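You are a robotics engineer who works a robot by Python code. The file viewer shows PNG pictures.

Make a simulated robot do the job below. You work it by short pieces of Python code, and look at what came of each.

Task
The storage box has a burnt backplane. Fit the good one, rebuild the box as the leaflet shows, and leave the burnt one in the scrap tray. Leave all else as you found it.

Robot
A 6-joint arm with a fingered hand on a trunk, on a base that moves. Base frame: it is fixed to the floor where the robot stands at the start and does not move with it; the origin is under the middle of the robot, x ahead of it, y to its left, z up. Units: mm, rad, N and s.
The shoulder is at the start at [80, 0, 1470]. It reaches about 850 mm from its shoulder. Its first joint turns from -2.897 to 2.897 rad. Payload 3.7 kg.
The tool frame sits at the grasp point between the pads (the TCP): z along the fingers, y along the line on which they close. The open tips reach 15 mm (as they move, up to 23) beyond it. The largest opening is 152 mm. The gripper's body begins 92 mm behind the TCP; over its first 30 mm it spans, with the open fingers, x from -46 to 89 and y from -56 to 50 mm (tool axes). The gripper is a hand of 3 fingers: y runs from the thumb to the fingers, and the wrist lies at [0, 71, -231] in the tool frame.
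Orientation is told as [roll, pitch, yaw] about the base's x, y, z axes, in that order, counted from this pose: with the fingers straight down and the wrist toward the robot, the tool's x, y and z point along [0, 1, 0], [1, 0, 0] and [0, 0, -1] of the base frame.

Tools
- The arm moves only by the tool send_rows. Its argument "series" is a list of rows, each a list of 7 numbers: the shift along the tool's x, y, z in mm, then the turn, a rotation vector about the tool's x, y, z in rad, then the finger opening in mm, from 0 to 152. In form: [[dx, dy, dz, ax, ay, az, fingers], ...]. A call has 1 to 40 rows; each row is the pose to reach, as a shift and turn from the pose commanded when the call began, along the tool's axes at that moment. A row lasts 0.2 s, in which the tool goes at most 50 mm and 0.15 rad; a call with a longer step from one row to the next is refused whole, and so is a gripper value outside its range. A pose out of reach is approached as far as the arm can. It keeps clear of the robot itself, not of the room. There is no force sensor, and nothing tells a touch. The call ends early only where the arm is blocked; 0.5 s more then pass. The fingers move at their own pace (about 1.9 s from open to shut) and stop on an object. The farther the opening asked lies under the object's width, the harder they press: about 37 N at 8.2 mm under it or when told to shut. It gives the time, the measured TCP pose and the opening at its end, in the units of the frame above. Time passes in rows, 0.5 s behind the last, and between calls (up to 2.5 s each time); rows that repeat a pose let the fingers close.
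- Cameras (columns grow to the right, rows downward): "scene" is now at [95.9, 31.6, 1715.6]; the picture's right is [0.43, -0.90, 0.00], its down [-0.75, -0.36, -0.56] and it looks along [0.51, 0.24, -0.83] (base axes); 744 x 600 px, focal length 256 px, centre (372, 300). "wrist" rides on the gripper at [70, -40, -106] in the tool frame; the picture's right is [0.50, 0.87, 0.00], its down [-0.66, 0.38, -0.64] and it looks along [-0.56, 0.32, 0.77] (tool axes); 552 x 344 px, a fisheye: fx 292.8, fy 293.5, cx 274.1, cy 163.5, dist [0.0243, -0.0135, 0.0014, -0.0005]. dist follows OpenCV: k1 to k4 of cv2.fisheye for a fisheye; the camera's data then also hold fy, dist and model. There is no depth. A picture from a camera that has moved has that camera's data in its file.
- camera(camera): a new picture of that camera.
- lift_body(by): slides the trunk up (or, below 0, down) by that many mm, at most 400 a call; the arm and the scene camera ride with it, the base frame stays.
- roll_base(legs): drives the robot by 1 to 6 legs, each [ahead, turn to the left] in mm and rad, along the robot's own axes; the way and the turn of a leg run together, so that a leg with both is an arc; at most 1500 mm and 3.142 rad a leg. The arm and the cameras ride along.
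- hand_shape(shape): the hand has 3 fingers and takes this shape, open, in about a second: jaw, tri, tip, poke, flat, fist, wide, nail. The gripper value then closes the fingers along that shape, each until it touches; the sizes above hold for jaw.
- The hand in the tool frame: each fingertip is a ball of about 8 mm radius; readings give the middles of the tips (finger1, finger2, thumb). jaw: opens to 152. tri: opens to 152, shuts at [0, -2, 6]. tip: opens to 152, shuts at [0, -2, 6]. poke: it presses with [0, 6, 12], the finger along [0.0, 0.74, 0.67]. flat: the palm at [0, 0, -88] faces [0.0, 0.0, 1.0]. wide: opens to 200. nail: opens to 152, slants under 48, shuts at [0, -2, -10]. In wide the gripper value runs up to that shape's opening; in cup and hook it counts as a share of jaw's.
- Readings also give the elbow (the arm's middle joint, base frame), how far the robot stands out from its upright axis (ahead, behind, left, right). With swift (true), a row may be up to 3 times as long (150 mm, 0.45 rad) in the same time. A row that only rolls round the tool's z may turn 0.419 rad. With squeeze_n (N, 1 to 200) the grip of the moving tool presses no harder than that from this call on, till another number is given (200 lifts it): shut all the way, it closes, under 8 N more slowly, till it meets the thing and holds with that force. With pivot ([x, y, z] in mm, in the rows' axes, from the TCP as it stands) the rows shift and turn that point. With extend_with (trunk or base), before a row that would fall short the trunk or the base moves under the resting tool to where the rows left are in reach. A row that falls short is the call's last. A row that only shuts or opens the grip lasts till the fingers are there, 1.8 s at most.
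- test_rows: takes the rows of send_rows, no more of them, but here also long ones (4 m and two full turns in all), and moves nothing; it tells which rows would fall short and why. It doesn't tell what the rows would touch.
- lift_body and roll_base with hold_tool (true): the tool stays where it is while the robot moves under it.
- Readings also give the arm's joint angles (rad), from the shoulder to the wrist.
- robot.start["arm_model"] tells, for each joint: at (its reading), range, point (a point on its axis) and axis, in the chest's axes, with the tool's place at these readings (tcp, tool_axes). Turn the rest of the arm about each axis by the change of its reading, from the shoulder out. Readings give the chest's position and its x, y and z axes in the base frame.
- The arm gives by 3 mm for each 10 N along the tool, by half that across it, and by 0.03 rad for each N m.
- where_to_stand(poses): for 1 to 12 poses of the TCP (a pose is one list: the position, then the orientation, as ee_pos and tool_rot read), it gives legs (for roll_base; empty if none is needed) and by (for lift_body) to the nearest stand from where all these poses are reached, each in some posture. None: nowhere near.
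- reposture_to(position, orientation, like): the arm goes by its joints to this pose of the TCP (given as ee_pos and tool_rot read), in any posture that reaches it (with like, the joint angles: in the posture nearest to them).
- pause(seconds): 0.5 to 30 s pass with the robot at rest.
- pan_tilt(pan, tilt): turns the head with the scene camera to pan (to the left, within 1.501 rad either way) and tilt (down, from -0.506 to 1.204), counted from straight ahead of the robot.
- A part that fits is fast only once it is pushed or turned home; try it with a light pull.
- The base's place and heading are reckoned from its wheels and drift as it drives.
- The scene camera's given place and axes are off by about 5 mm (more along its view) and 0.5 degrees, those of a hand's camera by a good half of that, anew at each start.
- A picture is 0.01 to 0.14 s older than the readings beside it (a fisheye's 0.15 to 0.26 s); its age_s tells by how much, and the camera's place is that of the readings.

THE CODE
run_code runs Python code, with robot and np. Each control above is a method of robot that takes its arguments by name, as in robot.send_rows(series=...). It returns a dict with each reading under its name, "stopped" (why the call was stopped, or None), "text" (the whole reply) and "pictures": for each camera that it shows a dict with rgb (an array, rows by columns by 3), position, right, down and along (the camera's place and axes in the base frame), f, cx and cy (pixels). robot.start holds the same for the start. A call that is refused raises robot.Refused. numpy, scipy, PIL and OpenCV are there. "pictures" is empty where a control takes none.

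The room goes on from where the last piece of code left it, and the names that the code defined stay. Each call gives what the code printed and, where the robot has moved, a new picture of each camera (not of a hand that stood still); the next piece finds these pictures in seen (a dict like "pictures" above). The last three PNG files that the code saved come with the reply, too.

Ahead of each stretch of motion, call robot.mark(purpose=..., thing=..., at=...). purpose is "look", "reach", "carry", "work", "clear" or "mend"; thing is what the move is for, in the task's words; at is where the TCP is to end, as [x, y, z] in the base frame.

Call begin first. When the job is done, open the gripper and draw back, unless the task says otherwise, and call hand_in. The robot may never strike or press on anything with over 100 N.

Request:
begin()

```text
The code runs in /workdir/runs/start0.
t: 0.0
ee_pos: [329.0, -26.2, 797.8]
tool_rot: [0.001, 0.0, 0.001]
finger_gap: 151.9
shape: jaw
fingertips: [[72.8, 42.8, 5.9], [-72.6, 41.6, 5.7], [0.2, -84.0, 5.6]]
joint angles: [0.082, 0.129, 0.0, 1.155, -0.058, -1.981, -0.086]
elbow: [160.0, -7.3, 1137.4]
trunk travel left (down, up): [-830.0, 10.0]
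robot x, y, heading: [-1.8, -3.7, 0.002]
stands out: [452.0, 268.0, 304.0, 304.0]
chest position: [-2.1, 0.1, 1470.7]
chest axes: [[1.0, 0.0, 0.0], [0.0, 1.0, 0.0], [0.0, 0.0, 1.0]]
head pan, tilt: [0.449, 0.976]
at 0 s; pictures: scene, wrist
```

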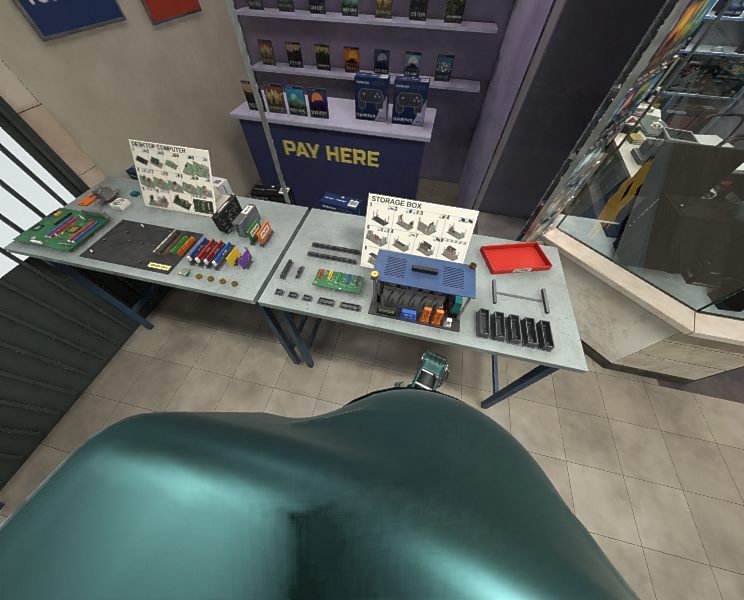

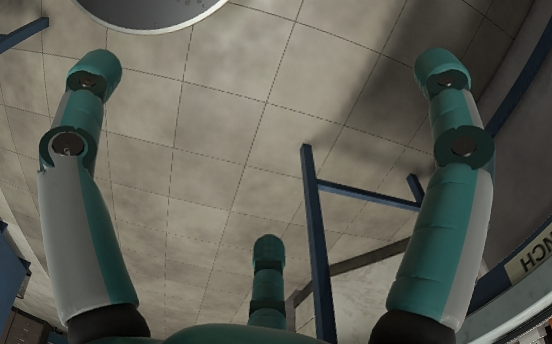

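```python
import numpy as np, cv2
from PIL import Image
s=robot.start
print({k:v for k,v in s.items() if k not in('pictures','text')})
for k,p in s['pictures'].items():
    print(k,{a:b for a,b in p.items() if a!='rgb'})
def crop(img,x0,y0,x1,y1,sc,name):
    im=Image.fromarray(img[y0:y1,x0:x1]).resize((int((x1-x0)*sc),int((y1-y0)*sc)),Image.LANCZOS); im.save(name)
crop(s['pictures']['scene']['rgb'],260,170,600,390,4,'a.png')
```

```text
{'stopped': None, 't': 0.0, 'ee_pos': [329.0, -26.2, 797.8], 'tool_rot': [0.001, 0.0, 0.001], 'finger_gap': 151.9, 'shape': 'jaw', 'fingertips': [[72.8, 42.8, 5.9], [-72.6, 41.6, 5.7], [0.2, -84.0, 5.6]], 'joint angles': [0.082, 0.129, 0.0, 1.155, -0.058, -1.981, -0.086], 'elbow': [160.0, -7.3, 1137.4], 'trunk travel left (down, up)': [-830.0, 10.0], 'robot x, y, heading': [-1.8, -3.7, 0.002], 'stands out': [452.0, 268.0, 304.0, 304.0], 'chest position': [-2.1, 0.1, 1470.7], 'chest axes': [[1.0, 0.0, 0.0], [0.0, 1.0, 0.0], [0.0, 0.0, 1.0]], 'head pan, tilt': [0.449, 0.976], 'arm_model': {'at': [0.08133, 0.1295, 0.0, 1.15593, -0.0576, -1.9806, -0.08622], 'range': [[-2.86234, 2.86234], [-1.15192, 2.16421], [0.0, 0.0], [0.03491, 2.56563], [-2.86234, 2.86234], [-2.00713, 0.95993], [-3.00197, 3.00197]], 'point': [[80.0, 0.0, 98.3], [80.0, 0.0, 0.1], [93.2, -1.1, -101.5], [158.6, -6.4, -333.9], [228.8, -12.1, -391.1], [399.0, -26.0, -441.2], [354.1, -26.0, -494.8]], 'axis': [[0.0, 0.0, -1.0], [-0.0812, -0.9967, 0.0], [0.0, 0.0, 0.0], [-0.0812, -0.9967, 0.0], [0.9564, -0.0779, -0.2815], [-0.0649, -0.9964, 0.0553], [-0.6423, -0.0007, -0.7665]], 'slides': [False, False, False, False, False, False, False], 'tcp': [328.5, -26.1, -671.8], 'tool_axes': [[-0.001, 1.0, 0.0], [1.0, 0.001, 0.0007], [0.0007, 0.0, -1.0]]}}
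scene {'position': array([  95.9,   31.6, 1715.6]), 'right': array([ 0.4334, -0.9012,  0.    ]), 'down': array([-0.7462, -0.3589, -0.5607]), 'along': array([ 0.5053,  0.243 , -0.828 ]), 'f': 255.9, 'cx': 372.0, 'cy': 300.0, 'age_s': 0.107}
wrist {'position': array([288. ,  43.3, 903.7]), 'right': array([8.652e-01, 5.015e-01, 3.000e-04]), 'down': array([ 0.3835, -0.662 ,  0.6439]), 'along': array([ 0.3231, -0.557 , -0.7651]), 'f': 292.8, 'cx': 274.1, 'cy': 163.5, 'fy': 293.5, 'dist': array([ 0.0243, -0.0135,  0.0014, -0.0005]), 'model': 'fisheye', 'age_s': 0.2}
at 0 s; pictures: a.png
```

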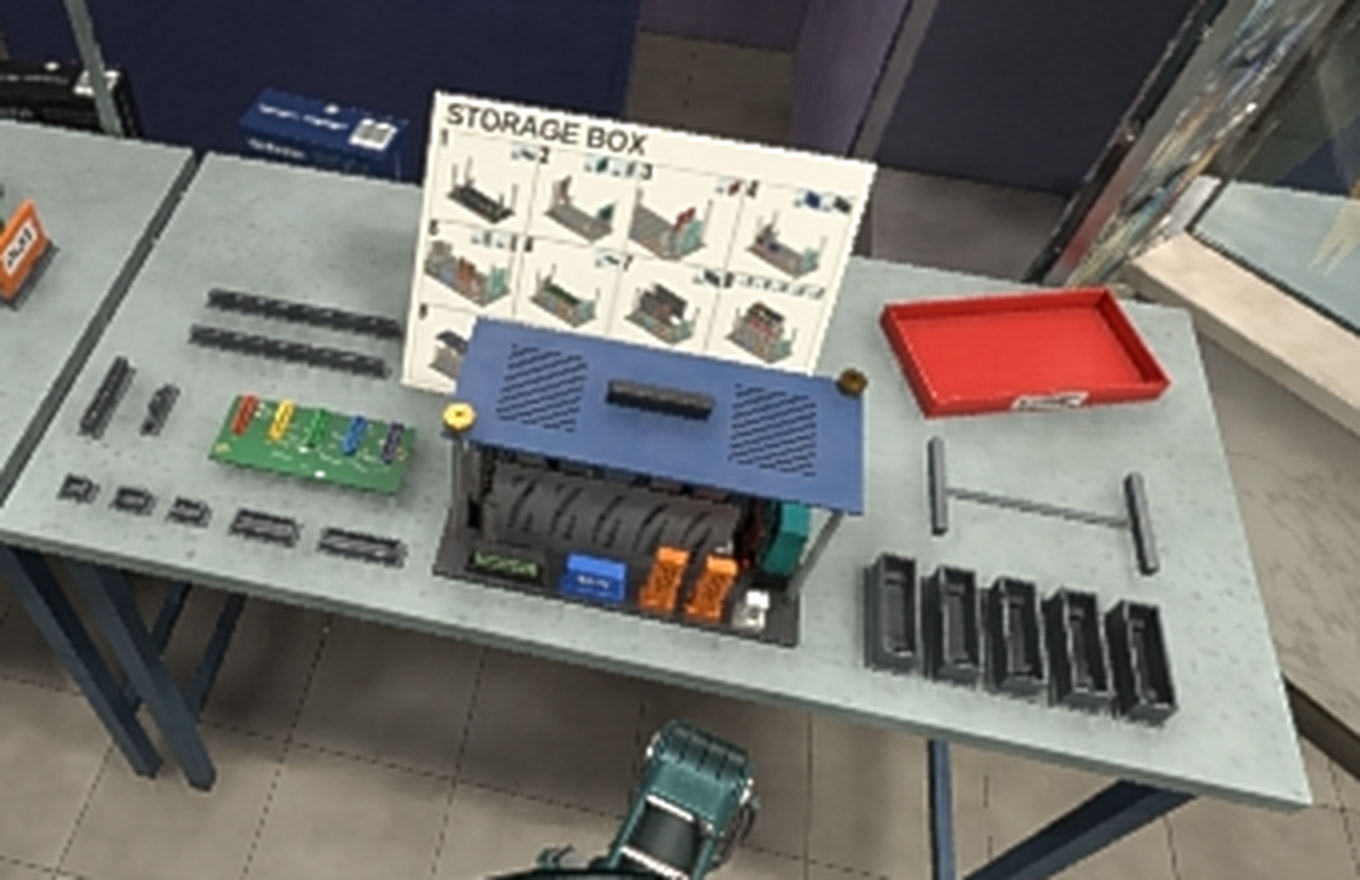

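```python
from scipy.spatial.transform import Rotation as Rot
from scipy.optimize import least_squares
np.set_printoptions(precision=3,suppress=True,linewidth=160)
def ray(p,u,v):
    if p.get('model')=='fisheye':
        K=np.array([[p['f'],0,p['cx']],[0,p['fy'],p['cy']],[0,0,1.]])
        xd=(u-p['cx'])/p['f']; yd=(v-p['cy'])/p['fy']; td=np.hypot(xd,yd); th=td; k=p['dist']
        for _ in range(20):
            th=td/(1+k[0]*th**2+k[1]*th**4+k[2]*th**6+k[3]*th**8)
        s_=np.sin(th)/max(td,1e-9); d=np.array([xd*s_,yd*s_,np.cos(th)])
    else:
        d=np.array([(u-p['cx'])/p['f'],(v-p['cy'])/p['f'],1.])
    w=d[0]*p['right']+d[1]*p['down']+d[2]*p['along']
    return w/np.linalg.norm(w)
def proj(p,X):
    X=np.atleast_2d(np.array(X,float))-p['position']
    x=X@p['right'];y=X@p['down'];z=X@p['along']
    if p.get('model')=='fisheye':
        r=np.hypot(x,y); th=np.arctan2(r,z);k=p['dist']
        td=th*(1+k[0]*th**2+k[1]*th**4+k[2]*th**6+k[3]*th**8)
        return np.stack([p['cx']+p['f']*td*x/np.maximum(r,1e-9),p['cy']+p['fy']*td*y/np.maximum(r,1e-9)],-1)
    return np.stack([p['cx']+p['f']*x/z,p['cy']+p['f']*y/z],-1)
def onz(p,u,v,z):
    d=ray(p,u,v); return p['position']+d*(z-p['position'][2])/d[2]
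def tri(obs):
    A=np.zeros((3,3));b=np.zeros(3)
    for p,u,v in obs:
        d=ray(p,u,v);M=np.eye(3)-np.outer(d,d);A+=M;b+=M@p['position']
    X=np.linalg.solve(A,b)
    return X,[float(np.linalg.norm(proj(p,X)[0]-[u,v]).round(1)) for p,u,v in obs]
P0=s['pictures']['scene']
for z in (720,760,800,850):
    print(z,[onz(P0,u,v,z).round() for u,v in [(258,303),(587,371),(557,248),(311,208),(368,313),(459,331)]])
print('feet',[onz(P0,u,v,0).round() for u,v in [(297,363),(311,367),(484,407),(150,328)]])
crop(P0['rgb'],230,280,600,430,4,'a.png')
W0=s['pictures']['wrist']
print([onz(W0,u,v,0).round() for u,v in [(305,146),(413,177)]])
```

```text
720 [array([458., 795., 720.]), array([ 766., -590.,  720.]), array([1449., -436.,  720.]), array([1161.,  964.,  720.]), array([631., 309., 720.]), array([721., -87., 720.])]
760 [array([443., 765., 760.]), array([ 739., -565.,  760.]), array([1394., -417.,  760.]), array([1118.,  927.,  760.]), array([610., 298., 760.]), array([696., -82., 760.])]
800 [array([429., 734., 800.]), array([ 713., -540.,  800.]), array([1340., -399.,  800.]), array([1076.,  889.,  800.]), array([588., 287., 800.]), array([670., -78., 800.])]
850 [array([411., 696., 850.]), array([ 679., -509.,  850.]), array([1272., -375.,  850.]), array([1022.,  843.,  850.]), array([561., 273., 850.]), array([639., -72., 850.])]
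feet [array([441., 775.,  -0.]), array([460., 672.,   0.]), array([ 714., -455.,    0.]), array([ 188., 1933.,    0.])]
[array([ 729., -479.,    0.]), array([1255., -368.,    0.])]
at 0 s; pictures: a.png
```

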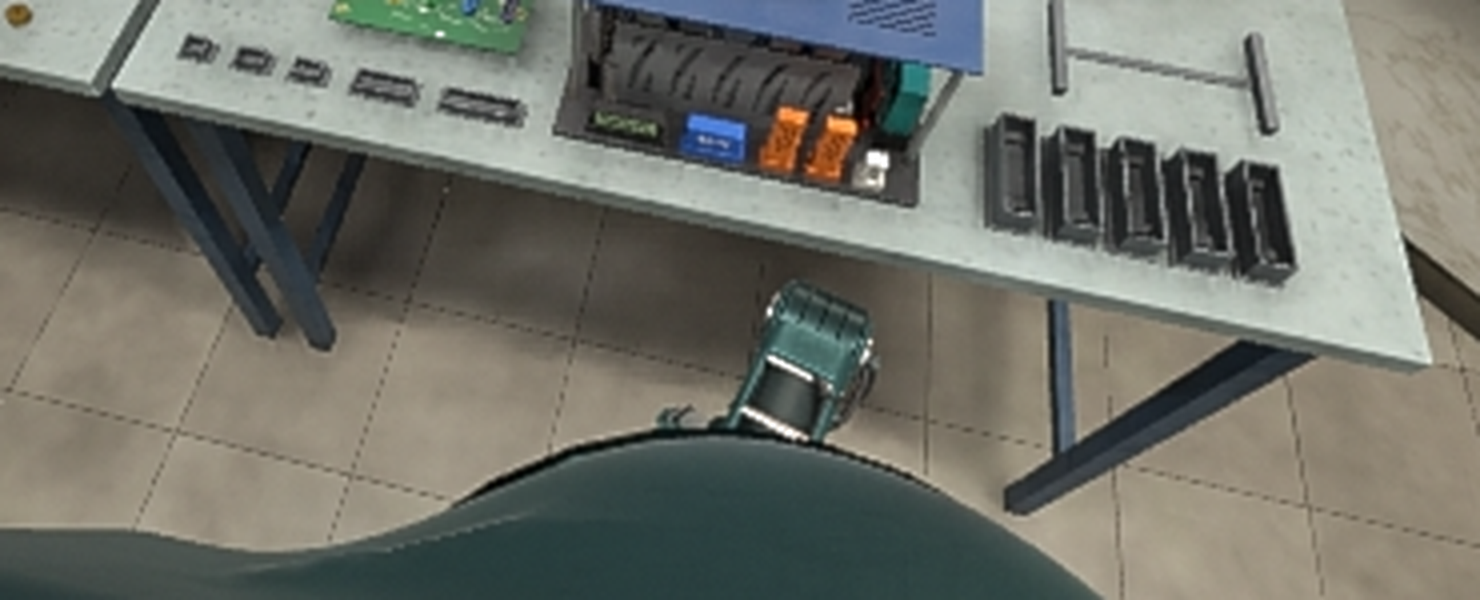

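```python
AM=s['arm_model']; Q0=np.array(AM['at']); RNG=np.array(AM['range']); PT=np.array(AM['point']); AX=np.array(AM['axis'])
T0=np.array(AM['tcp']); TA=np.array(AM['tool_axes']).T
JI=[0,1,3,4,5,6]
R0=np.array([[0,1,0],[1,0,0],[0,0,-1.]]).T
def rpy2R(rpy): return Rot.from_euler('xyz',rpy).as_matrix()@R0
def R2rpy(R): return Rot.from_matrix(R@R0.T).as_euler('xyz')
def fk(q,full=False):
    R=np.eye(3);t=np.zeros(3);pts=[]
    for j in JI:
        pts.append(R@PT[j]+t)
        a=AX[j]/np.linalg.norm(AX[j]); Rj=Rot.from_rotvec(a*(q[j]-Q0[j])).as_matrix()
        t=t+R@(PT[j]-Rj@PT[j]); R=R@Rj
    if full: return R@T0+t,R@TA,np.array(pts)
    return R@T0+t,R@TA
def ik(pos,R,q0):
    def f(x):
        q=np.zeros(7);q[JI]=x;p,Rr=fk(q)
        return np.r_[p-pos,300*Rot.from_matrix(Rr@R.T).as_rotvec()]
    lo=RNG[JI,0];hi=RNG[JI,1]
    r=least_squares(f,np.clip(np.array(q0)[JI],lo+1e-3,hi-1e-3),bounds=(lo,hi),max_nfev=60)
    q=np.zeros(7);q[JI]=r.x
    return q,np.linalg.norm(r.fun)
th=0.22; U=np.array([np.cos(th),np.sin(th),0]);V=np.array([-np.sin(th),np.cos(th),0])
for z in (820,850):
  print(z)
  for n,(u,v) in dict(edgeL=(258,303),edgeR=(587,371),boxFL=(368,313),boxFR=(459,331),bp=(338,281),h1=(483,332),h5=(546,346),H=(520,297),tray=(515,260),rails=(335,252),leafL=(361,266)).items():
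    X=onz(P0,u,v,z); print(n,round(X@U),round(X@V),end=' | ')
  print()
for yaw in (0,0.5,1.05,1.57,2.3,3.0,-0.8,-1.57,-2.3):
  for x in (450,550):
    q,e=ik(np.array([x,0,-400.]),rpy2R([0,0,yaw]),np.r_[Q0[:6],yaw]);print(yaw,x,q,round(e,1))
```

```text
820
edgeL 568 609 | edgeR 567 -667 | boxFL 625 149 | boxFR 626 -217 | bp 756 318 | h1 642 -308 | h5 636 -539 | H 849 -464 | tray 1067 -460 | rails 924 385 | leafL 865 240 | 
850
edgeL 553 589 | edgeR 552 -644 | boxFL 607 144 | boxFR 608 -209 | bp 734 307 | h1 624 -298 | h5 618 -521 | H 824 -448 | tray 1034 -444 | rails 896 373 | leafL 840 232 | 
0 450 [-0.     1.146  0.     0.035  0.    -2.007  0.   ] 110.7
0 550 [-0.     1.24   0.     0.035  0.    -2.007 -0.   ] 31.8
0.5 450 [-0.067  1.16   0.     0.035 -0.294 -2.007 -0.463] 110.9
0.5 550 [-0.064  1.248  0.     0.035 -0.298 -1.99  -0.459] 34.9
1.05 450 [-0.06   0.309  0.     1.662 -0.721 -2.007 -1.413] 119.0
1.05 550 [-0.112  1.004  0.     0.547 -0.61  -2.007 -1.093] 51.9
1.57 450 [-0.154  0.292  0.     1.87  -0.816 -2.007 -1.884] 47.2
1.57 550 [-0.154  1.227  0.     0.035 -0.693 -1.582 -1.317] 78.2
2.3 450 [ 0.619 -0.26   0.     2.336  0.35  -1.221  3.002] 224.0
2.3 550 [-0.038  0.525  0.     2.119 -0.591 -2.007  3.002] 241.5
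3.0 450 [ 0.134  0.136  0.     2.202  0.09  -1.627  3.002] 68.9
3.0 550 [ 0.094  0.398  0.     1.8    0.081 -1.492  3.002] 72.4
-0.8 450 [ 0.121  1.177  0.     0.035  0.445 -2.006  0.706] 116.3
-0.8 550 [ 0.098  1.243  0.     0.035  0.45  -1.909  0.716] 43.3
-1.57 450 [ 0.199  1.161  0.     0.035  0.692 -1.699  1.296] 150.0
-1.57 550 [ 0.148  0.619  0.     1.416  0.78  -2.007  1.781] 3.7
-2.3 450 [ 0.032  0.338  0.     2.358  0.635 -2.007 -3.002] 214.8
-2.3 550 [ 0.038  0.525  0.     2.119  0.591 -2.007 -3.002] 241.6
at 0 s; pictures: none, as the robot has not moved
```

```python
SH=PT[1].copy(); EL=PT[3].copy(); WR=PT[5].copy()
WT=TA.T@(WR-T0); print('wrist in tool',WT)
L1=np.linalg.norm(EL-SH); L2=np.linalg.norm(WR-EL)
def _pitch(v): return np.arctan2(v[2],np.hypot(v[0],v[1]))
p1_0=_pitch(EL-SH); p2_0=_pitch(WR-EL)
def wrap(a): return (a+np.pi)%(2*np.pi)-np.pi
def rv(a,t): return Rot.from_rotvec(a/np.linalg.norm(a)*t).as_matrix()
# wrist basis at q4=q5=0
a4=AX[4]/np.linalg.norm(AX[4]); a5=rv(a4,-Q0[4])@AX[5]; a5-=a4*(a4@a5); a5/=np.linalg.norm(a5)
Bw=np.stack([a4,a5,np.cross(a4,a5)],1)
Rw0=Bw@Rot.from_euler('XYX',[Q0[4],Q0[5],Q0[6]]).as_matrix()@Bw.T
Ctool=Rw0.T@TA
def aik(pos,R):
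    w=pos+R@WT-SH; d=np.linalg.norm(w)
    if d>L1+L2-0.01 or d<100: return []
    q0=-np.arctan2(w[1],w[0]); pw=_pitch(w)
    al=np.arccos((L1**2+d*d-L2**2)/(2*L1*d)); be=np.arccos((L2**2+d*d-L1**2)/(2*L2*d))
    q1=Q0[1]+(pw-al)-p1_0; q3=Q0[3]+((pw+be)-(pw-al))-(p2_0-p1_0)
    Ra=rv(AX[0],q0-Q0[0])@rv(AX[1],q1-Q0[1]+q3-Q0[3])
    M=Bw.T@Ra.T@R@Ctool.T@Bw
    b=np.arccos(np.clip(M[0,0],-1,1)); a=np.arctan2(M[1,0],-M[2,0]); c=np.arctan2(M[0,1],M[0,2])
    out=[]
    for (a_,b_,c_) in ((wrap(a+np.pi),-b,wrap(c+np.pi)),(a,b,c)):
        q=np.array([q0,q1,0,q3,a_,b_,c_]); m=np.minimum(q-RNG[:,0],RNG[:,1]-q)[JI].min()
        out.append((q,m))
    return out
print(aik(T0,TA))
q=np.array([.3,.6,0,1.,.7,-1.2,2.]);print(aik(*fk(q)))
def yawmap(p,tilt=(0,0)):
    o=''
    for yaw in np.arange(0,360,10):
        so=aik(np.array(p,float),rpy2R([tilt[0],tilt[1],np.radians(yaw)]))
        if not so: o+=' ';continue
        a=so[0][1]>0.02;b=so[1][1]>0.02
        o+='#' if a and b else 'n' if a else 'f' if b else '.'
    return o
print(' '*20+'0        90       180      270')
for z in (-600,-500,-400,-300,-200):
    for x in (350,420,490,560,630,700):
        print(f'{x:6d}{z:8d}     |'+yawmap([x,0,z])+'|')
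```

```text
wrist in tool [   0.03    70.662 -230.551]
[(array([ 0.081,  0.13 ,  0.   ,  1.156, -0.058, -1.981, -0.086]), np.float64(0.026528430822038374)), (array([0.081, 0.13 , 0.   , 1.156, 3.084, 1.981, 3.055]), np.float64(-1.0206715691779618))]
[(array([ 0.3,  0.6,  0. ,  1. ,  0.7, -1.2,  2. ]), np.float64(0.8070579983408512)), (array([ 0.3  ,  0.6  ,  0.   ,  1.   , -2.442,  1.2  , -1.141]), np.float64(-0.2401420016591489))]
                    0        90       180      270
   350    -600     |.......nnnnnnnnnnn.nnnnnnnnnnn......|
   420    -600     |......nnnnnnnnnnnn.nnnnnnnnnnnn.....|
   490    -600     |nnnnnnnnnnnnnnnn#n.n#nnnnnnnnnnnnnnn|
   560    -600     |          nnnnn##n.n##nnnnn         |
   630    -600     |                 #.#                |
   700    -600     |                                    |
   350    -500     |..........nnnnnnnn.nnnnnnnn.........|
   420    -500     |.........nnnnnnnnn.nnnnnnnnn........|
   490    -500     |........nnnnnnnnnn.nnnnnnnnnn.......|
   560    -500     |   nnnnnnnnnnnnnnn.nnnnnnnnnnnnnnn  |
   630    -500     |          nnnnnnnn.nnnnnnnn         |
   700    -500     |                                    |
   350    -400     |.............nnnn...nnnn............|
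   420    -400     |............nnnnn...nnnnn...........|
   490    -400     |...........nnnnnn...nnnnnn..........|
   560    -400     |..........nnnnnnnn.nnnnnnnn.........|
   630    -400     |       nnnnnnnnnnn.nnnnnnnnnnn      |
   700    -400     |             nnnnn.nnnnn            |
   350    -300     |....................................|
   420    -300     |....................................|
   490    -300     |....................n...............|
   560    -300     |............nnnnn...nnnnn...........|
   630    -300     |     .....nnnnnnn...nnnnnnn.....    |
   700    -300     |           nnnnnnn.nnnnnnn          |
   350    -200     |....................................|
   420    -200     |....................................|
   490    -200     |....................................|
   560    -200     |....................................|
   630    -200     |    ........nnnnn...nnnnn........   |
   700    -200     |           nnnnnn...nnnnnn          |
at 0 s; pictures: none, as the robot has not moved
```

```python
Rt0=rpy2R(s['tool_rot']); pt0=np.array(s['ee_pos'])
CP=Rt0.T@(W0['position']-pt0); CR=Rt0.T@np.stack([W0['right'],W0['down'],W0['along']],1)
print(CP,CR)
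def campose(c,tg,roll):
    a=np.array(tg,float)-c;a/=np.linalg.norm(a); r=np.cross(a,[0,0,1.]);r/=np.linalg.norm(r);d=np.cross(a,r)
    Rc=np.stack([r,d,a],1)@Rot.from_euler('z',roll).as_matrix()
    R=Rc@CR.T; return np.array(c,float)-R@CP,R
for c,tg in (((420,60,-200),(660,60,-430)),((350,0,-200),(540,0,-500))):
  for roll in range(-180,180,20):
    p,R=campose(np.array(c,float),tg,np.radians(roll)); so=aik(p,R)
    print(roll,p.round(),R2rpy(R).round(2),[(q.round(2),round(m,2)) for q,m in so if m>0])
```

```text
[  69.647  -40.93  -105.83 ] [[ 0.501 -0.662 -0.558]
 [ 0.866  0.383  0.323]
 [ 0.    -0.645  0.765]]
-180 [ 512.   61. -297.] [-0.09 -0.05  1.05] []
-160 [ 512.   63. -296.] [ 0.06 -0.25  0.78] []
-140 [ 513.   65. -295.] [ 0.28 -0.4   0.47] []
-120 [ 514.   66. -294.] [ 0.54 -0.47  0.11] []
-100 [ 516.   66. -292.] [ 0.82 -0.46 -0.26] []
-80 [ 517.   66. -291.] [ 1.07 -0.35 -0.6 ] []
-60 [ 519.   65. -289.] [ 1.26 -0.18 -0.89] [(array([ 0.37,  0.17,  0.  ,  2.02,  1.36, -1.9 ,  0.61]), np.float64(0.11))]
-40 [ 520.   64. -288.] [ 1.4   0.03 -1.14] [(array([ 0.35, -0.01,  0.  ,  2.06,  1.43, -1.55,  0.63]), np.float64(0.46))]
-20 [ 520.   62. -287.] [ 1.48  0.27 -1.37] [(array([ 0.24, -0.16,  0.  ,  2.09,  1.52, -1.12,  0.61]), np.float64(0.48))]
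0 [ 520.   59. -287.] [ 1.5   0.52 -1.61] [(array([ 0.01, -0.26,  0.  ,  2.08,  1.7 , -0.6 ,  0.5 ]), np.float64(0.48)), (array([ 0.01, -0.26,  0.  ,  2.08, -1.45,  0.6 , -2.64]), np.float64(0.36))]
20 [ 520.   57. -288.] [ 1.44  0.77 -1.88] [(array([-0.29, -0.26,  0.  ,  2.05, -0.03,  0.17,  2.3 ]), np.float64(0.51))]
40 [ 519.   55. -289.] [ 1.25  0.99 -2.28] [(array([-0.53, -0.16,  0.  ,  2.  , -1.94, -0.57, -2.01]), np.float64(0.57)), (array([-0.53, -0.16,  0.  ,  2.  ,  1.21,  0.57,  1.13]), np.float64(0.39))]
60 [ 518.   54. -290.] [ 0.81  1.13 -2.9 ] [(array([-0.65, -0.01,  0.  ,  1.93, -1.78, -0.98, -2.1 ]), np.float64(0.64))]
80 [ 516.   54. -292.] [0.25 1.09 2.63] [(array([-0.69,  0.16,  0.  ,  1.85, -1.71, -1.32, -2.09]), np.float64(0.69))]
100 [ 515.   54. -293.] [-0.09  0.91  2.1 ] [(array([-0.66,  0.33,  0.  ,  1.78, -1.64, -1.61, -2.06]), np.float64(0.4))]
120 [ 513.   55. -295.] [-0.21  0.68  1.77] [(array([-0.6 ,  0.47,  0.  ,  1.72, -1.56, -1.87, -2.  ]), np.float64(0.14))]
140 [ 512.   56. -296.] [-0.24  0.43  1.51] []
160 [ 512.   58. -297.] [-0.19  0.18  1.29] []
-180 [ 416.    1. -316.] [0.12 0.07 1.05] []
-160 [ 416.    3. -315.] [ 0.23 -0.08  0.75] []
-140 [ 417.    5. -315.] [ 0.39 -0.18  0.44] []
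-120 [ 419.    6. -314.] [ 0.57 -0.23  0.1 ] []
-100 [ 421.    6. -313.] [ 0.76 -0.22 -0.23] []
-80 [ 423.    6. -311.] [ 0.94 -0.15 -0.56] []
-60 [ 424.    5. -310.] [ 1.08 -0.03 -0.87] []
-40 [ 426.    4. -309.] [ 1.18  0.13 -1.16] [(array([ 0.71, -0.1 ,  0.  ,  2.24,  1.56, -1.94,  0.9 ]), np.float64(0.07))]
-20 [ 426.    2. -309.] [ 1.23  0.31 -1.45] [(array([ 0.68, -0.3 ,  0.  ,  2.31,  1.53, -1.59,  0.9 ]), np.float64(0.25))]
0 [ 427.   -1. -309.] [ 1.22  0.5  -1.74] [(array([ 0.49, -0.49,  0.  ,  2.36,  1.49, -1.08,  0.9 ]), np.float64(0.2))]
20 [ 426.   -3. -309.] [ 1.15  0.67 -2.08] [(array([ 0.  , -0.57,  0.  ,  2.38,  1.32, -0.28,  1.07]), np.float64(0.19)), (array([ 0.  , -0.57,  0.  ,  2.38, -1.83,  0.28, -2.07]), np.float64(0.19))]
40 [ 425.   -5. -310.] [ 0.98  0.81 -2.49] [(array([-0.49, -0.49,  0.  ,  2.36, -1.4 , -0.54, -2.49]), np.float64(0.2)), (array([-0.49, -0.49,  0.  ,  2.36,  1.74,  0.54,  0.65]), np.float64(0.2))]
60 [ 423.   -6. -311.] [ 0.72  0.89 -2.98] [(array([-0.68, -0.3 ,  0.  ,  2.31, -1.47, -1.05, -2.43]), np.float64(0.25))]
80 [ 422.   -6. -312.] [0.43 0.87 2.78] [(array([-0.71, -0.1 ,  0.  ,  2.24, -1.51, -1.4 , -2.42]), np.float64(0.32))]
100 [ 420.   -6. -313.] [0.2  0.77 2.32] [(array([-0.65,  0.09,  0.  ,  2.16, -1.53, -1.68, -2.39]), np.float64(0.33))]
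120 [ 418.   -5. -314.] [0.08 0.61 1.94] [(array([-0.56,  0.26,  0.  ,  2.07, -1.54, -1.93, -2.36]), np.float64(0.08))]
140 [ 417.   -4. -315.] [0.03 0.43 1.63] []
160 [ 416.   -2. -316.] [0.05 0.24 1.34] []
at 0 s; pictures: none, as the robot has not moved
```

```python
ST={'r':s,'p':np.array(s['ee_pos']),'R':rpy2R(s['tool_rot']),'g':152.}
LOG=[]
def chest():
    r=ST['r']; return np.array(r['chest position']),np.array(r['chest axes']).T
def chestR():
    h=ST['r']['robot x, y, heading'][2]; return Rot.from_euler('z',h).as_matrix()
def toC(p,R):
    c=np.array(ST['r']['chest position']);Rc=chestR(); return Rc.T@(p-c),Rc.T@R
def fromC(p,R):
    c=np.array(ST['r']['chest position']);Rc=chestR(); return Rc@p+c,Rc@R
def show(r):
    print({k:r.get(k) for k in ('stopped','t','ee_pos','tool_rot','finger_gap','joint angles','robot x, y, heading','chest position')})
def sync(r):
    ST['r']=r;ST['p']=np.array(r['ee_pos']);ST['R']=rpy2R(r['tool_rot'])
def mkrows(poses):
    p0,R_=ST['p'],ST['R']
    return [list(map(float,np.r_[R_.T@(p-p0),Rot.from_matrix(R_.T@R).as_rotvec(),g])) for p,R,g in poses]
def check(poses,verbose=True):
    qp=np.array(ST['r']['joint angles']);mm=9;dq=0;bad=[]
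    for i,(p,R,g) in enumerate(poses):
        so=aik(*toC(p,R))
        if not so: bad.append(i);continue
        q,m=min(so,key=lambda t:np.abs(t[0]-qp).sum())
        if m<0: bad.append(i)
        mm=min(mm,m);dq=max(dq,np.abs(q-qp).max());qp=q
    if verbose: print('rows',len(poses),'margin',round(mm,3),'max dq',round(dq,2),'bad',bad,'q end',qp.round(2))
    return not bad and dq<0.6
def run(poses,force=False,**kw):
    if not check(poses) and not force: raise Exception('path not feasible')
    for i in range(0,len(poses),40):
        ch=poses[i:i+40]
        r=robot.send_rows(series=mkrows(ch),**kw); ST['r']=r; LOG.append(r)
        if r['stopped']:
            print(r['text']); sync(r); ST['g']=ch[-1][2]; return r
        ST['p'],ST['R'],ST['g']=ch[-1][0].copy(),ch[-1][1].copy(),ch[-1][2]
    show(r); print('meas-cmd',(np.array(r['ee_pos'])-ST['p']).round(1),Rot.from_matrix(rpy2R(r['tool_rot'])@ST['R'].T).as_rotvec().round(3))
    return r
def resample(dense,vmax=42,wmax=0.13,ease=True):
    # dense: list of (p,R,g); returns rows with an eased speed profile
    c=[0]
    for a,b in zip(dense[:-1],dense[1:]):
        c.append(c[-1]+max(np.linalg.norm(b[0]-a[0])/vmax,np.linalg.norm(Rot.from_matrix(a[1].T@b[1]).as_rotvec())/wmax,1e-6))
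    c=np.array(c);Ltot=c[-1]
    n=max(1,int(np.ceil(Ltot+(2 if ease and Ltot>1 else 0))))
    w=np.ones(n)
    if ease and n>=4: w[0]=w[-1]=0.35;w[1]=w[-2]=0.75
    elif ease and n==3: w[0]=w[-1]=0.6
    ss=np.cumsum(w)/w.sum()*Ltot; out=[]
    for x in ss:
        i=min(np.searchsorted(c,x,side='right')-1,len(dense)-2);f=min(1,(x-c[i])/(c[i+1]-c[i]));a,b=dense[i],dense[i+1]
        out.append((a[0]+f*(b[0]-a[0]),a[1]@Rot.from_rotvec(f*Rot.from_matrix(a[1].T@b[1]).as_rotvec()).as_matrix(),a[2]+f*(b[2]-a[2])))
    return out
def jpath(q1,g=None,n=60):
    qa=min(aik(*toC(ST['p'],ST['R'])),key=lambda t:np.abs(t[0]-np.array(ST['r']['joint angles'])).sum())[0]
    g=ST['g'] if g is None else g
    return [(*fromC(*fk(qa+(q1-qa)*t)),ST['g']+(g-ST['g'])*t) for t in np.linspace(0,1,n)]
p,R=campose(np.array([420,60,-190.]),(660,60,-420),np.radians(105)); q1=aik(p,R)[0][0];print(q1)
poses=resample(jpath(q1)); check(poses)
print([x[0].round() for x in poses[::3]])
print(robot.test_rows(series=mkrows(poses))['text'])
```

```text
[-0.651  0.377  0.     1.786 -1.624 -1.671 -2.079]
rows 21 margin 0.039 max dq 0.14 bad [] q end [-0.65  0.38  0.    1.79 -1.62 -1.67 -2.08]
[array([336., -27., 800.]), array([385., -26., 824.]), array([434., -18., 860.]), array([477.,  -5., 907.]), array([509.,  13., 967.]), array([ 529.,   31., 1044.]), array([ 524.,   49., 1145.])]
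every row is in reach
fingertips at the last pose, as now bent (base frame): [[440.0, 39.0, 1146.0], [565.0, 114.0, 1158.0], [537.0, 2.0, 1247.0]]
at 0 s; pictures: scene, wrist
```

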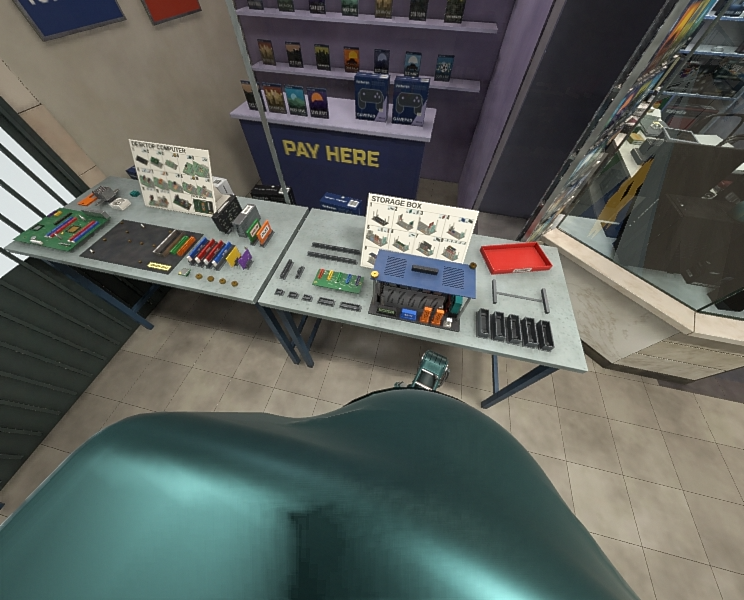

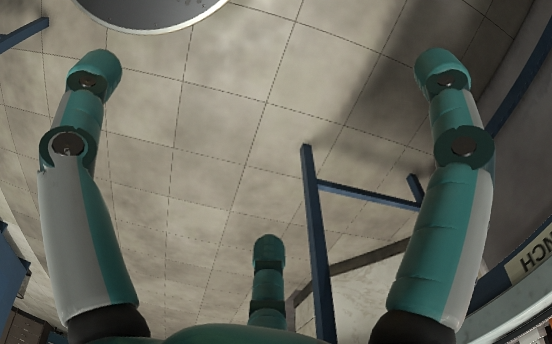

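```python
def curq(): return min(aik(*toC(ST['p'],ST['R'])),key=lambda t:np.abs(t[0]-np.array(ST['r']['joint angles'])).sum())[0]
def jbez(ctrl,g=None,n=80):
    C=[curq()]+list(ctrl); g=ST['g'] if g is None else g; out=[]
    for t in np.linspace(0,1,n):
        c=[np.array(x) for x in C]
        while len(c)>1: c=[a+(b-a)*t for a,b in zip(c[:-1],c[1:])]
        out.append((*fromC(*fk(c[0])),ST['g']+(g-ST['g'])*t))
    return out
qm=(curq()+q1)/2; qm[1]=-0.12; qm[3]=1.85
poses=resample(jbez([qm,q1])); check(poses)
print([x[0].round() for x in poses[::2]])
def tips(p,R): return [p+R@np.array(t) for t in ([73,42,6],[-73,42,6],[0,-84,6])]
print([(round(max(t@U for t in tips(p,R))),round(p[2])) for p,R,g in poses])
```

```text
rows 21 margin 0.039 max dq 0.13 bad [] q end [-0.65  0.38  0.    1.79 -1.62 -1.67 -2.08]
[array([332., -26., 799.]), array([348., -27., 810.]), array([367., -26., 828.]), array([387., -24., 850.]), array([408., -20., 879.]), array([431., -14., 913.]), array([454.,  -6., 954.]), array([ 477.,    5., 1004.]), array([ 497.,   20., 1067.]), array([ 511.,   42., 1144.]), array([ 512.,   55., 1187.])]
[(373, 799), (373, 803), (378, 810), (395, 818), (412, 828), (429, 838), (445, 850), (460, 864), (474, 879), (487, 895), (500, 913), (512, 932), (523, 954), (534, 978), (544, 1004), (553, 1034), (561, 1067), (569, 1105), (574, 1144), (576, 1173), (577, 1187)]
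at 0 s; pictures: none, as the robot has not moved
```

```python
robot.mark(purpose='look',thing='storage box and leaflet',at=[float(x) for x in poses[-1][0]])
r=run(poses)
print(r['text'])
```

```text
rows 21 margin 0.039 max dq 0.13 bad [] q end [-0.65  0.38  0.    1.79 -1.62 -1.67 -2.08]
{'stopped': None, 't': 4.8, 'ee_pos': [510.3, 55.8, 1187.6], 'tool_rot': [-0.134, 0.85, 2.006], 'finger_gap': 151.9, 'joint angles': [-0.658, 0.375, 0.0, 1.801, -1.627, -1.679, -2.089], 'robot x, y, heading': [-1.8, -3.7, 0.002], 'chest position': [-2.1, 0.0, 1470.7]}
meas-cmd [-2.   0.7  0.5] [ 0.006  0.002 -0.002]
t: 4.8
ee_pos: [510.3, 55.8, 1187.6]
tool_rot: [-0.134, 0.85, 2.006]
finger_gap: 151.9
shape: jaw
fingertips: [[72.8, 42.8, 5.9], [-72.6, 41.6, 5.7], [0.2, -84.0, 5.6]]
joint angles: [-0.658, 0.375, 0.0, 1.801, -1.627, -1.679, -2.089]
elbow: [204.1, 96.8, 1165.5]
joints allow a turn about the tool's z of: [0.524, -0.873]
trunk travel left (down, up): [-830.0, 10.0]
robot x, y, heading: [-1.8, -3.7, 0.002]
stands out: [579.0, 268.0, 304.0, 304.0]
chest position: [-2.1, 0.0, 1470.7]
chest axes: [[1.0, 0.0, 0.0], [0.0, 1.0, 0.0001], [0.0, -0.0001, 1.0]]
head pan, tilt: [0.449, 0.976]
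at 5 s; pictures: scene, wrist
```

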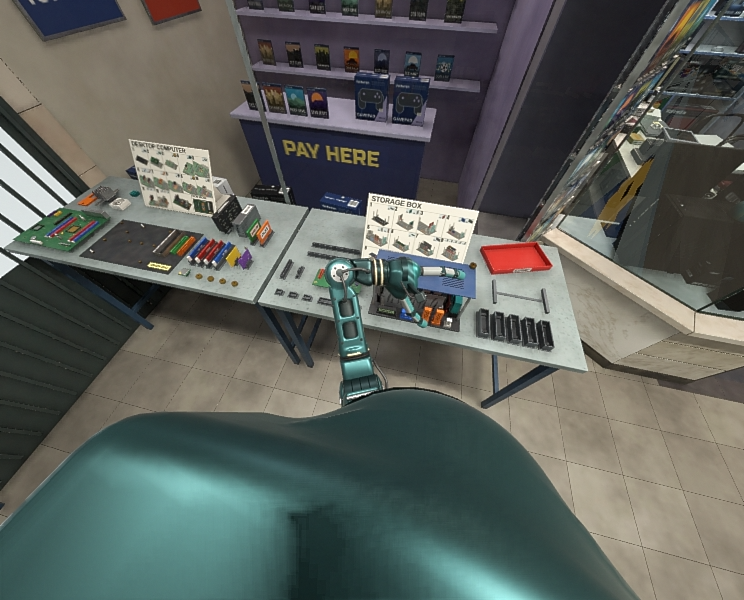

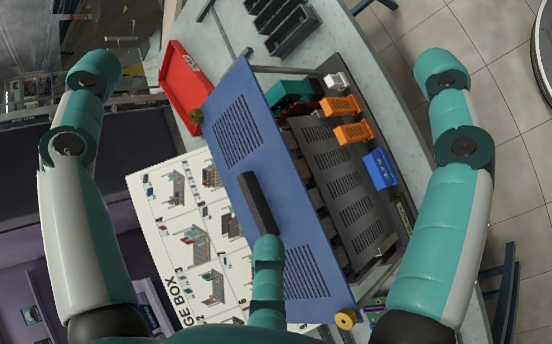

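```python
def avg(cam,n=4):
    ps=[robot.camera(camera=cam)['pictures'][cam] for _ in range(n)]
    p=dict(ps[-1]);p['rgb']=np.mean([x['rgb'].astype(float) for x in ps],0).round().astype(np.uint8);return p
W1=seen['wrist'];S1=seen['scene']
from PIL import ImageDraw
def zoom(p,x0,y0,x1,y1,sc,name,marks=None,gamma=1.0,grid=20):
    img=p['rgb'] if isinstance(p,dict) else p
    a=img[y0:y1,x0:x1]
    if gamma!=1: a=(255*(a/255.)**gamma).astype(np.uint8)
    im=Image.fromarray(a).resize((int((x1-x0)*sc),int((y1-y0)*sc)),Image.BICUBIC);d=ImageDraw.Draw(im)
    if grid:
        for x in range(-(-x0//grid)*grid,x1,grid):
            X=(x-x0+.5)*sc;d.line([X,0,X,8],fill=(255,255,0));d.text((X+2,8),str(x),fill=(255,255,0))
        for y in range(-(-y0//grid)*grid,y1,grid):
            Y=(y-y0+.5)*sc;d.line([0,Y,8,Y],fill=(255,255,0));d.text((10,Y-4),str(y),fill=(255,255,0))
    if marks is not None:
        for u,v in marks:
            X=(u-x0+.5)*sc;Y=(v-y0+.5)*sc;d.line([X-4,Y,X+4,Y],fill=(255,0,255));d.line([X,Y-4,X,Y+4],fill=(255,0,255))
    im.save(name)
zoom(W1,120,0,440,344,4,'a.png',gamma=0.7)
zoom(P0,350,230,570,370,6,'b.png',gamma=0.8)
```

```text
at 5 s; pictures: a.png, b.png
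```

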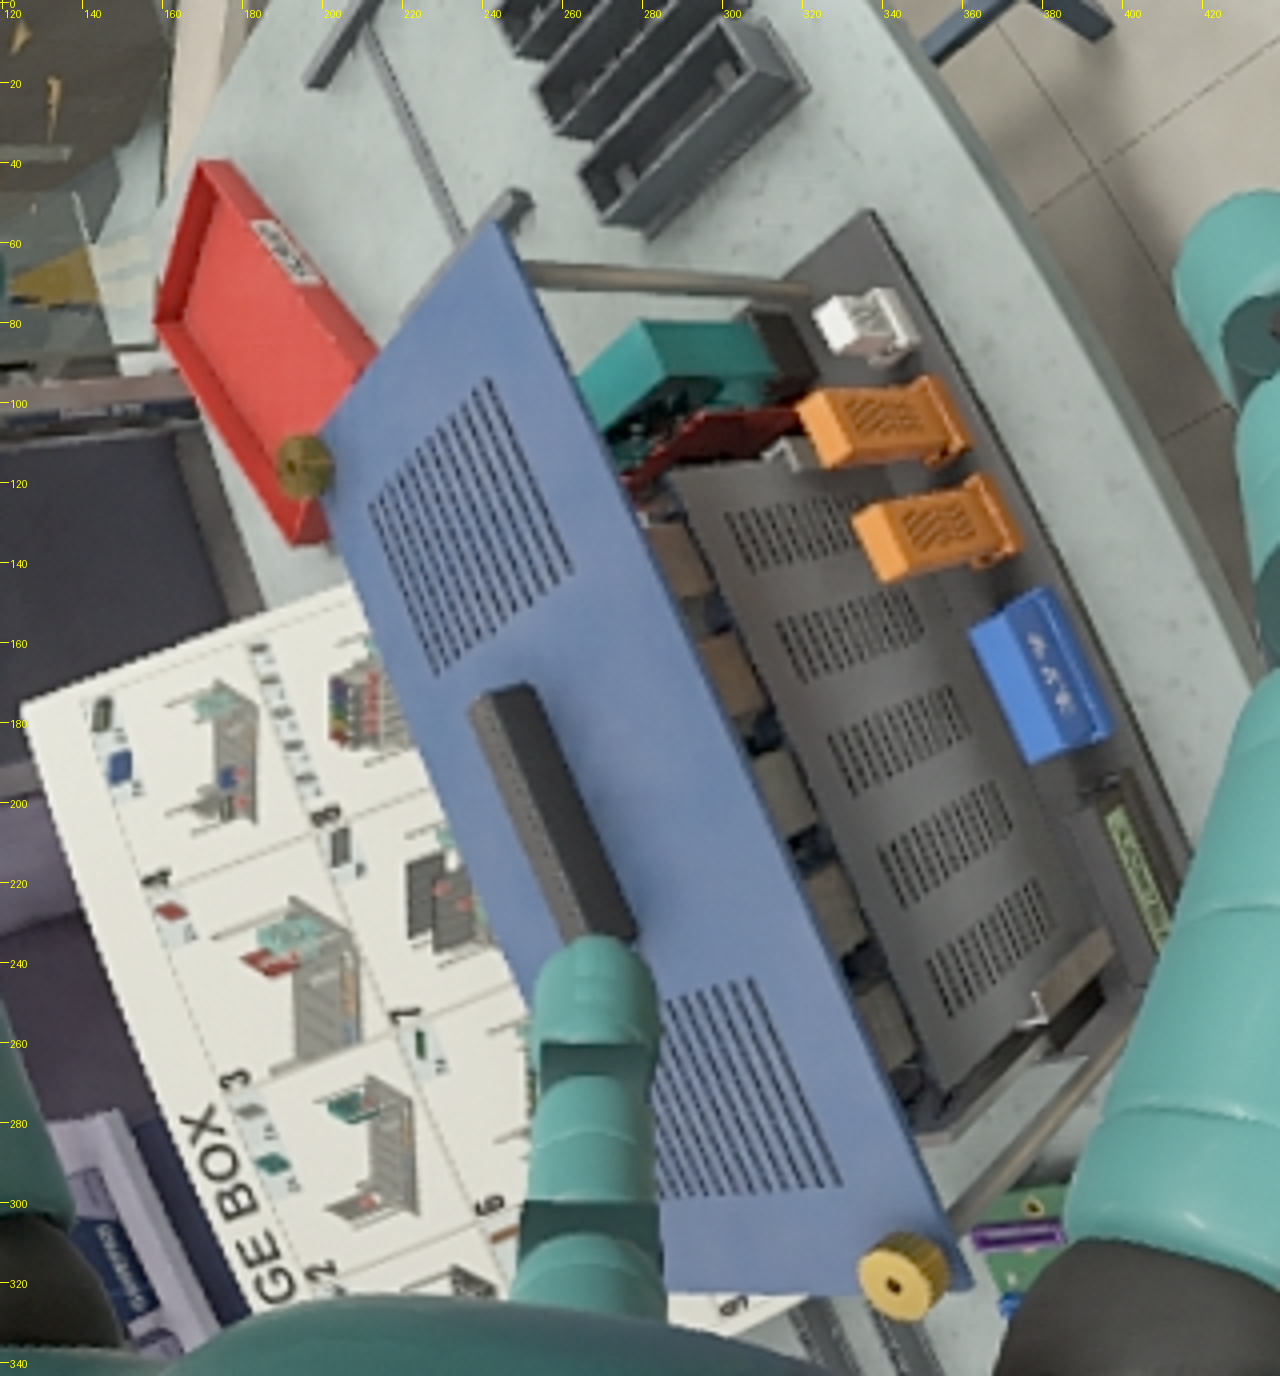

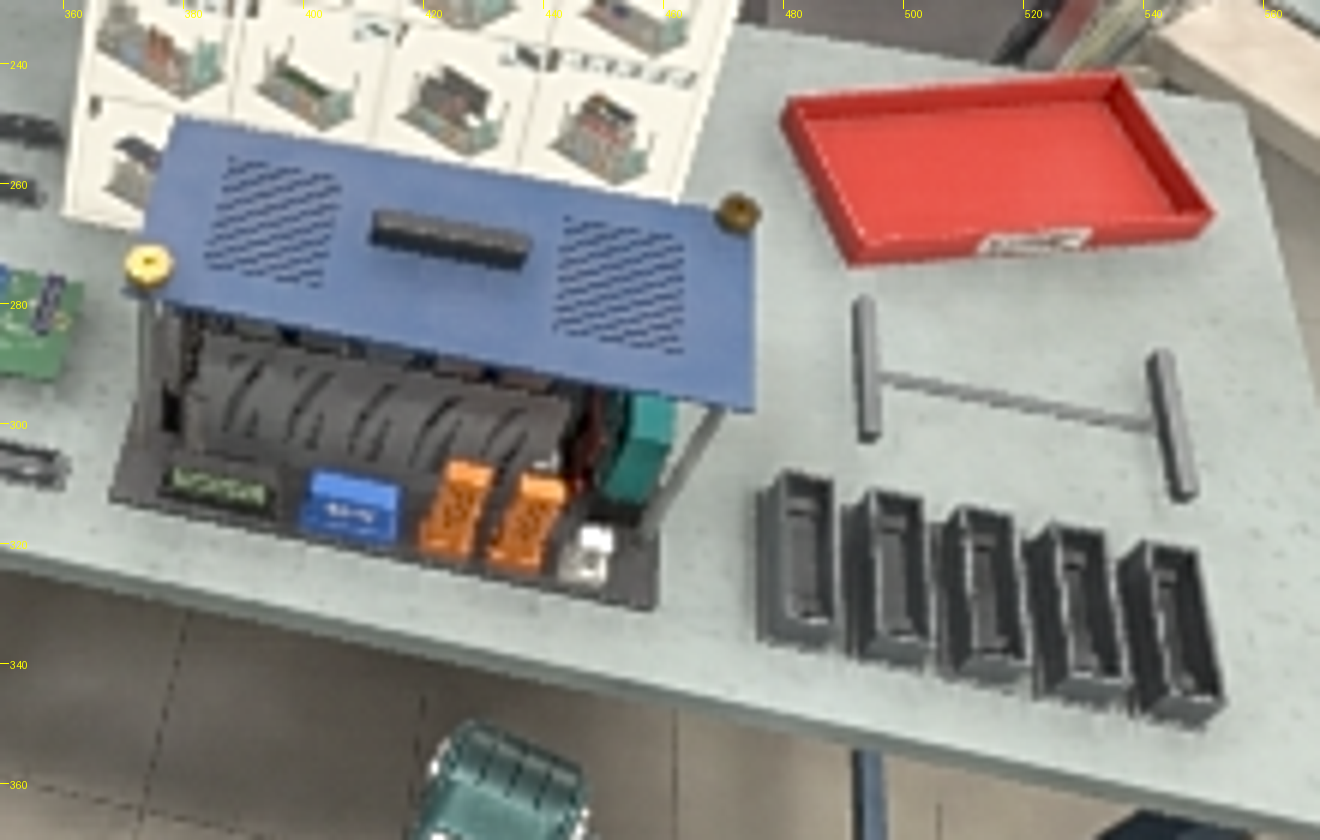

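```python
def zp(x0,y0,sc):
    return lambda X,Y:(x0+X/sc-.5,y0+Y/sc-.5)
a=zp(120,0,4);b=zp(350,230,6)
def uv(X): return np.array([X@U,X@V,X[2]]).round(1)
for n,w,c in [('lidFR',(497,220),(753,411)),('lidFL',(973,1288),(122,290)),('nutFL',(895,1283),(149,262)),('nutBR',(291,466),(738,211)),('baseFR',(868,210),(657,606)),('trayFR',(228,160),(1214,211)),('trayBR',(155,322),(1118,75)),('trayBL',(292,543),(783,100)),('holdFL',(808,90),(758,637)),('Hfar',(307,78),(1159,351))]:
    X,e=tri([(W1,*a(*w)),(P0,*b(*c))]);print(n,X.round(),uv(X),e)
X,e=tri([(W1,*a(20,708)),(P0,479,210.5)]);print('leafTR',uv(X),e)
```

```text
lidFR [ 631.  -59. 1074.] [ 603.  -195.5 1074. ] [0.9, 0.3]
lidFL [ 611.  287. 1011.] [ 659.2  146.5 1010.8] [2.1, 0.8]
nutFL [ 626.  275. 1029.] [ 670.9  131.9 1028.6] [3.3, 1.2]
nutBR [ 741.  -22. 1091.] [ 718.5 -183.3 1090.7] [2.6, 1.0]
baseFR [605. -65. 916.] [ 576.5 -195.7  916.3] [3.7, 1.5]
trayFR [1093. -347.  886.] [ 990.5 -577.3  886.4] [3.1, 2.1]
trayBR [1161. -254.  929.] [1077.3 -501.2  928.6] [1.2, 0.8]
trayBL [998. -41. 952.] [ 965.2 -258.1  952.2] [3.4, 1.9]
holdFL [ 619. -125.  905.] [ 576.6 -256.7  904.6] [3.5, 1.6]
Hfar [ 917. -307.  920.] [ 828.4 -499.9  920.3] [0.4, 0.2]
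leafTR [ 943.9 -192.1 1135.7] [3.1, 1.6]
at 5 s; pictures: none, as the robot has not moved
```

```python
def hz(w1,w2,c1,c2):
    from scipy.optimize import brentq
    f=lambda z: np.linalg.norm(onz(W1,*a(*w1),z)-onz(W1,*a(*w2),z))-np.linalg.norm(onz(P0,*b(*c1),z)-onz(P0,*b(*c2),z))
    z=brentq(f,600,1200);print(round(z),[uv(onz(W1,*a(*w),z)) for w in (w1,w2)],[uv(onz(P0,*b(*c),z)) for c in (c1,c2)])
hz((497,220),(973,1288),(753,411),(122,290))
hz((895,1283),(291,466),(149,262),(738,211))
hz((868,210),(307,78),(657,606),(1159,351))
hz((1100,775),(228,160),(280,500),(1214,211))
print({k:v for k,v in W1.items() if k!='rgb'})
```

```text
1043 [array([ 631.6, -220.1, 1043.5]), array([ 633.3,  125.6, 1043.5])] [array([ 625.7, -205.3, 1043.5]), array([ 630. ,  140.4, 1043.5])]
1064 [array([ 640. ,  109. , 1064.4]), array([ 755. , -205.7, 1064.4])] [array([ 636.2,  126.4, 1064.4]), array([ 748. , -189.5, 1064.4])]
896 [array([ 590.3, -208.8,  896.4]), array([ 854.1, -530.5,  896.4])] [array([ 582.9, -197.6,  896.4]), array([ 851.4, -515.3,  896.4])]
847 [array([635.6,  21.2, 846.6]), array([1033. , -628.5,  846.6])] [array([635.5,  35.8, 846.6]), array([1045.9, -605.8,  846.6])]
{'position': array([ 415.5,   61.6, 1281.2]), 'right': array([-0.669,  0.262, -0.696]), 'down': array([0.18 , 0.965, 0.19 ]), 'along': array([ 0.721,  0.002, -0.693]), 'f': 292.8, 'cx': 274.1, 'cy': 163.5, 'fy': 293.5, 'dist': array([ 0.024, -0.013,  0.001, -0.001]), 'model': 'fisheye', 'age_s': 0.219}
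at 5 s; pictures: none, as the robot has not moved
```

```python
def B(u,v,z): return u*U+v*V+np.array([0,0,z])
print(uv(onz(P0,360,265,865)))
for z in (1120,1150,1180): print(z,uv(onz(P0,368.5,192.5,z)),uv(onz(P0,478.5,210,z)),uv(onz(W1,*a(20,708),z)))
def aikB(p,R): return aik(*toC(p,R))
for c,tg in ((B(700,20,1225),B(885,10,1010)),(B(710,200,1205),B(870,180,990))):
  for roll in (90,105,120,135,150):
    p,R=campose(c,tg,np.radians(roll)); so=aikB(p,R)
    print(roll,uv(p),[uv(t) for t in tips(p,R)],[(q.round(2),round(m,2)) for q,m in so if m>0])
```

```text
[831.7 234.3 865. ]
1120 [ 987.  230. 1120.] [ 972.9 -190.8 1120. ] [ 993.9 -213.8 1120. ]
1150 [ 942.4  218.9 1150. ] [ 929.  -180.7 1150. ] [ 886.9 -179.7 1150. ]
1180 [ 897.7  207.8 1180. ] [ 885.  -170.6 1180. ] [ 779.9 -145.6 1180. ]
90 [ 785.9    8.9 1123.9] [array([ 714.1,  -23.4, 1093.4]), array([ 827.7,   67.2, 1079.4]), array([ 824.3,  -29.3, 1188.4])] []
105 [ 784.7    9.3 1122.8] [array([ 708.7,   -2.6, 1087.9]), array([ 838.2,   64.9, 1088.5]), array([ 813.2,  -45.9, 1179.6])] []
120 [ 783.6   10.2 1121.8] [array([ 707.7,   19.5, 1085.9]), array([ 847.8,   59.1, 1097.1]), array([ 799.3,  -58.3, 1168.2])] []
135 [ 782.7   11.4 1121. ] [array([ 711.1,   41.3, 1087.8]), array([ 855.8,   50.1, 1104.4]), array([ 783.5,  -65.7, 1155. ])] []
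150 [ 782.1   12.8 1120.4] [array([ 718.6,   61.4, 1093.3]), array([ 861.8,   38.7, 1110.1]), array([ 766.9,  -67.4, 1140.8])] []
90 [ 787.9  183.8 1098.3] [array([ 712.1,  156.9, 1072.6]), array([ 830.6,  239.4, 1051.3]), array([ 827.8,  142.5, 1159.9])] []
105 [ 786.6  184.3 1097.3] [array([ 707.9,  178. , 1067.5]), array([ 841.5,  236.3, 1059.7]), array([ 814.9,  126.7, 1151.8])] []
120 [ 785.5  185.2 1096.4] [array([ 708.3,  200.1, 1065.7]), array([ 851.2,  229.7, 1067.5]), array([ 799.5,  115.4, 1141.4])] []
135 [ 784.7  186.5 1095.6] [array([ 713.3,  221.6, 1067.5]), array([ 859.1,  220.2, 1074.3]), array([ 782.4,  109.3, 1129.2])] []
150 [ 784.2  188.  1095.1] [array([ 722.5,  241.1, 1072.5]), array([ 864.6,  208.3, 1079.5]), array([ 764.8,  108.8, 1116.2])] []
at 5 s; pictures: none, as the robot has not moved
```

```python
def leafdist(X):
    q=uv(X); p0=np.array([832,865.]);p1=np.array([937,1146.]);d=(p1-p0)/np.linalg.norm(p1-p0);n=np.array([-d[1],d[0]])
    return (np.array([q[0],q[2]])-p0)@n
for c,tg in ((B(700,40,1230),B(885,30,1010)),):
  for roll in range(-60,105,15):
    p,R=campose(c,tg,np.radians(roll)); so=aikB(p,R)
    print(roll,uv(p),'minz',round(min(t[2] for t in tips(p,R))),'leaf',round(min(leafdist(t) for t in tips(p,R))),'wrist',uv(p+R@WT),[(q.round(2),round(m,2)) for q,m in so if m>0])
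```

```text
-60 [ 788.7   40.5 1130.7] minz 1066 leaf 100 wrist [ 653.5 -135.1 1225.6] []
-45 [ 789.6   39.3 1131.5] minz 1059 leaf 105 wrist [ 620.  -119.2 1196.7] []
-30 [ 790.2   37.8 1132.1] minz 1053 leaf 109 wrist [ 591.   -92.4 1171.2] [(array([-0.07,  0.82,  0.  ,  0.53,  1.62, -1.11,  0.07]), np.float64(0.5))]
-15 [ 790.5   36.2 1132.4] minz 1050 leaf 111 wrist [ 568.6  -56.5 1150.7] [(array([-0.14,  0.68,  0.  ,  0.73,  1.81, -0.88,  0.11]), np.float64(0.7))]
0 [ 790.4   34.5 1132.4] minz 1048 leaf 111 wrist [ 554.3  -13.9 1136.7] [(array([-0.22,  0.61,  0.  ,  0.8 ,  2.13, -0.64, -0.03]), np.float64(0.74))]
15 [ 790.1   32.9 1132.2] minz 1050 leaf 109 wrist [ 548.9   32.3 1130.1] [(array([-0.32,  0.61,  0.  ,  0.78,  2.7 , -0.49, -0.45]), np.float64(0.16)), (array([-0.32,  0.61,  0.  ,  0.78, -0.44,  0.49,  2.69]), np.float64(0.31))]
30 [ 789.4   31.4 1131.7] minz 1053 leaf 106 wrist [ 553.    79.1 1131.4] [(array([-0.42,  0.67,  0.  ,  0.67,  0.25,  0.55,  2.16]), np.float64(0.41))]
45 [ 788.4   30.2 1131. ] minz 1058 leaf 101 wrist [ 566.2  123.3 1140.5] []
60 [ 787.3   29.4 1130. ] minz 1066 leaf 96 wrist [ 587.6  161.9 1156.8] []
75 [ 786.   29. 1129.] minz 1074 leaf 89 wrist [ 615.8  192.2 1179.1] []
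90 [ 784.7   29.  1127.9] minz 1083 leaf 82 wrist [ 648.8  212.2 1205.9] []
at 5 s; pictures: none, as the robot has not moved
```

```python
robot.mark(purpose='look',thing='leaflet and storage box',at=[732.,56.,1187.])
r=robot.roll_base(legs=[[220,0]]);print(r['text']);sync(r)
```

```text
t: 6.9
ee_pos: [730.0, 52.8, 1187.4]
tool_rot: [-0.131, 0.859, 2.004]
finger_gap: 151.9
shape: jaw
fingertips: [[72.8, 42.8, 5.9], [-72.6, 41.6, 5.7], [0.2, -84.0, 5.6]]
joint angles: [-0.66, 0.374, 0.0, 1.796, -1.634, -1.676, -2.084]
elbow: [420.1, 94.9, 1167.0]
trunk travel left (down, up): [-830.0, 10.0]
robot x, y, heading: [216.9, -1.5, -0.003]
stands out: [581.0, 268.0, 304.0, 304.0]
chest position: [219.7, -1.8, 1469.2]
chest axes: [[1.0, -0.0033, -0.002], [0.0033, 1.0, -0.0001], [0.002, 0.0001, 1.0]]
head pan, tilt: [0.449, 0.976]
at 7 s; pictures: scene, wrist
```

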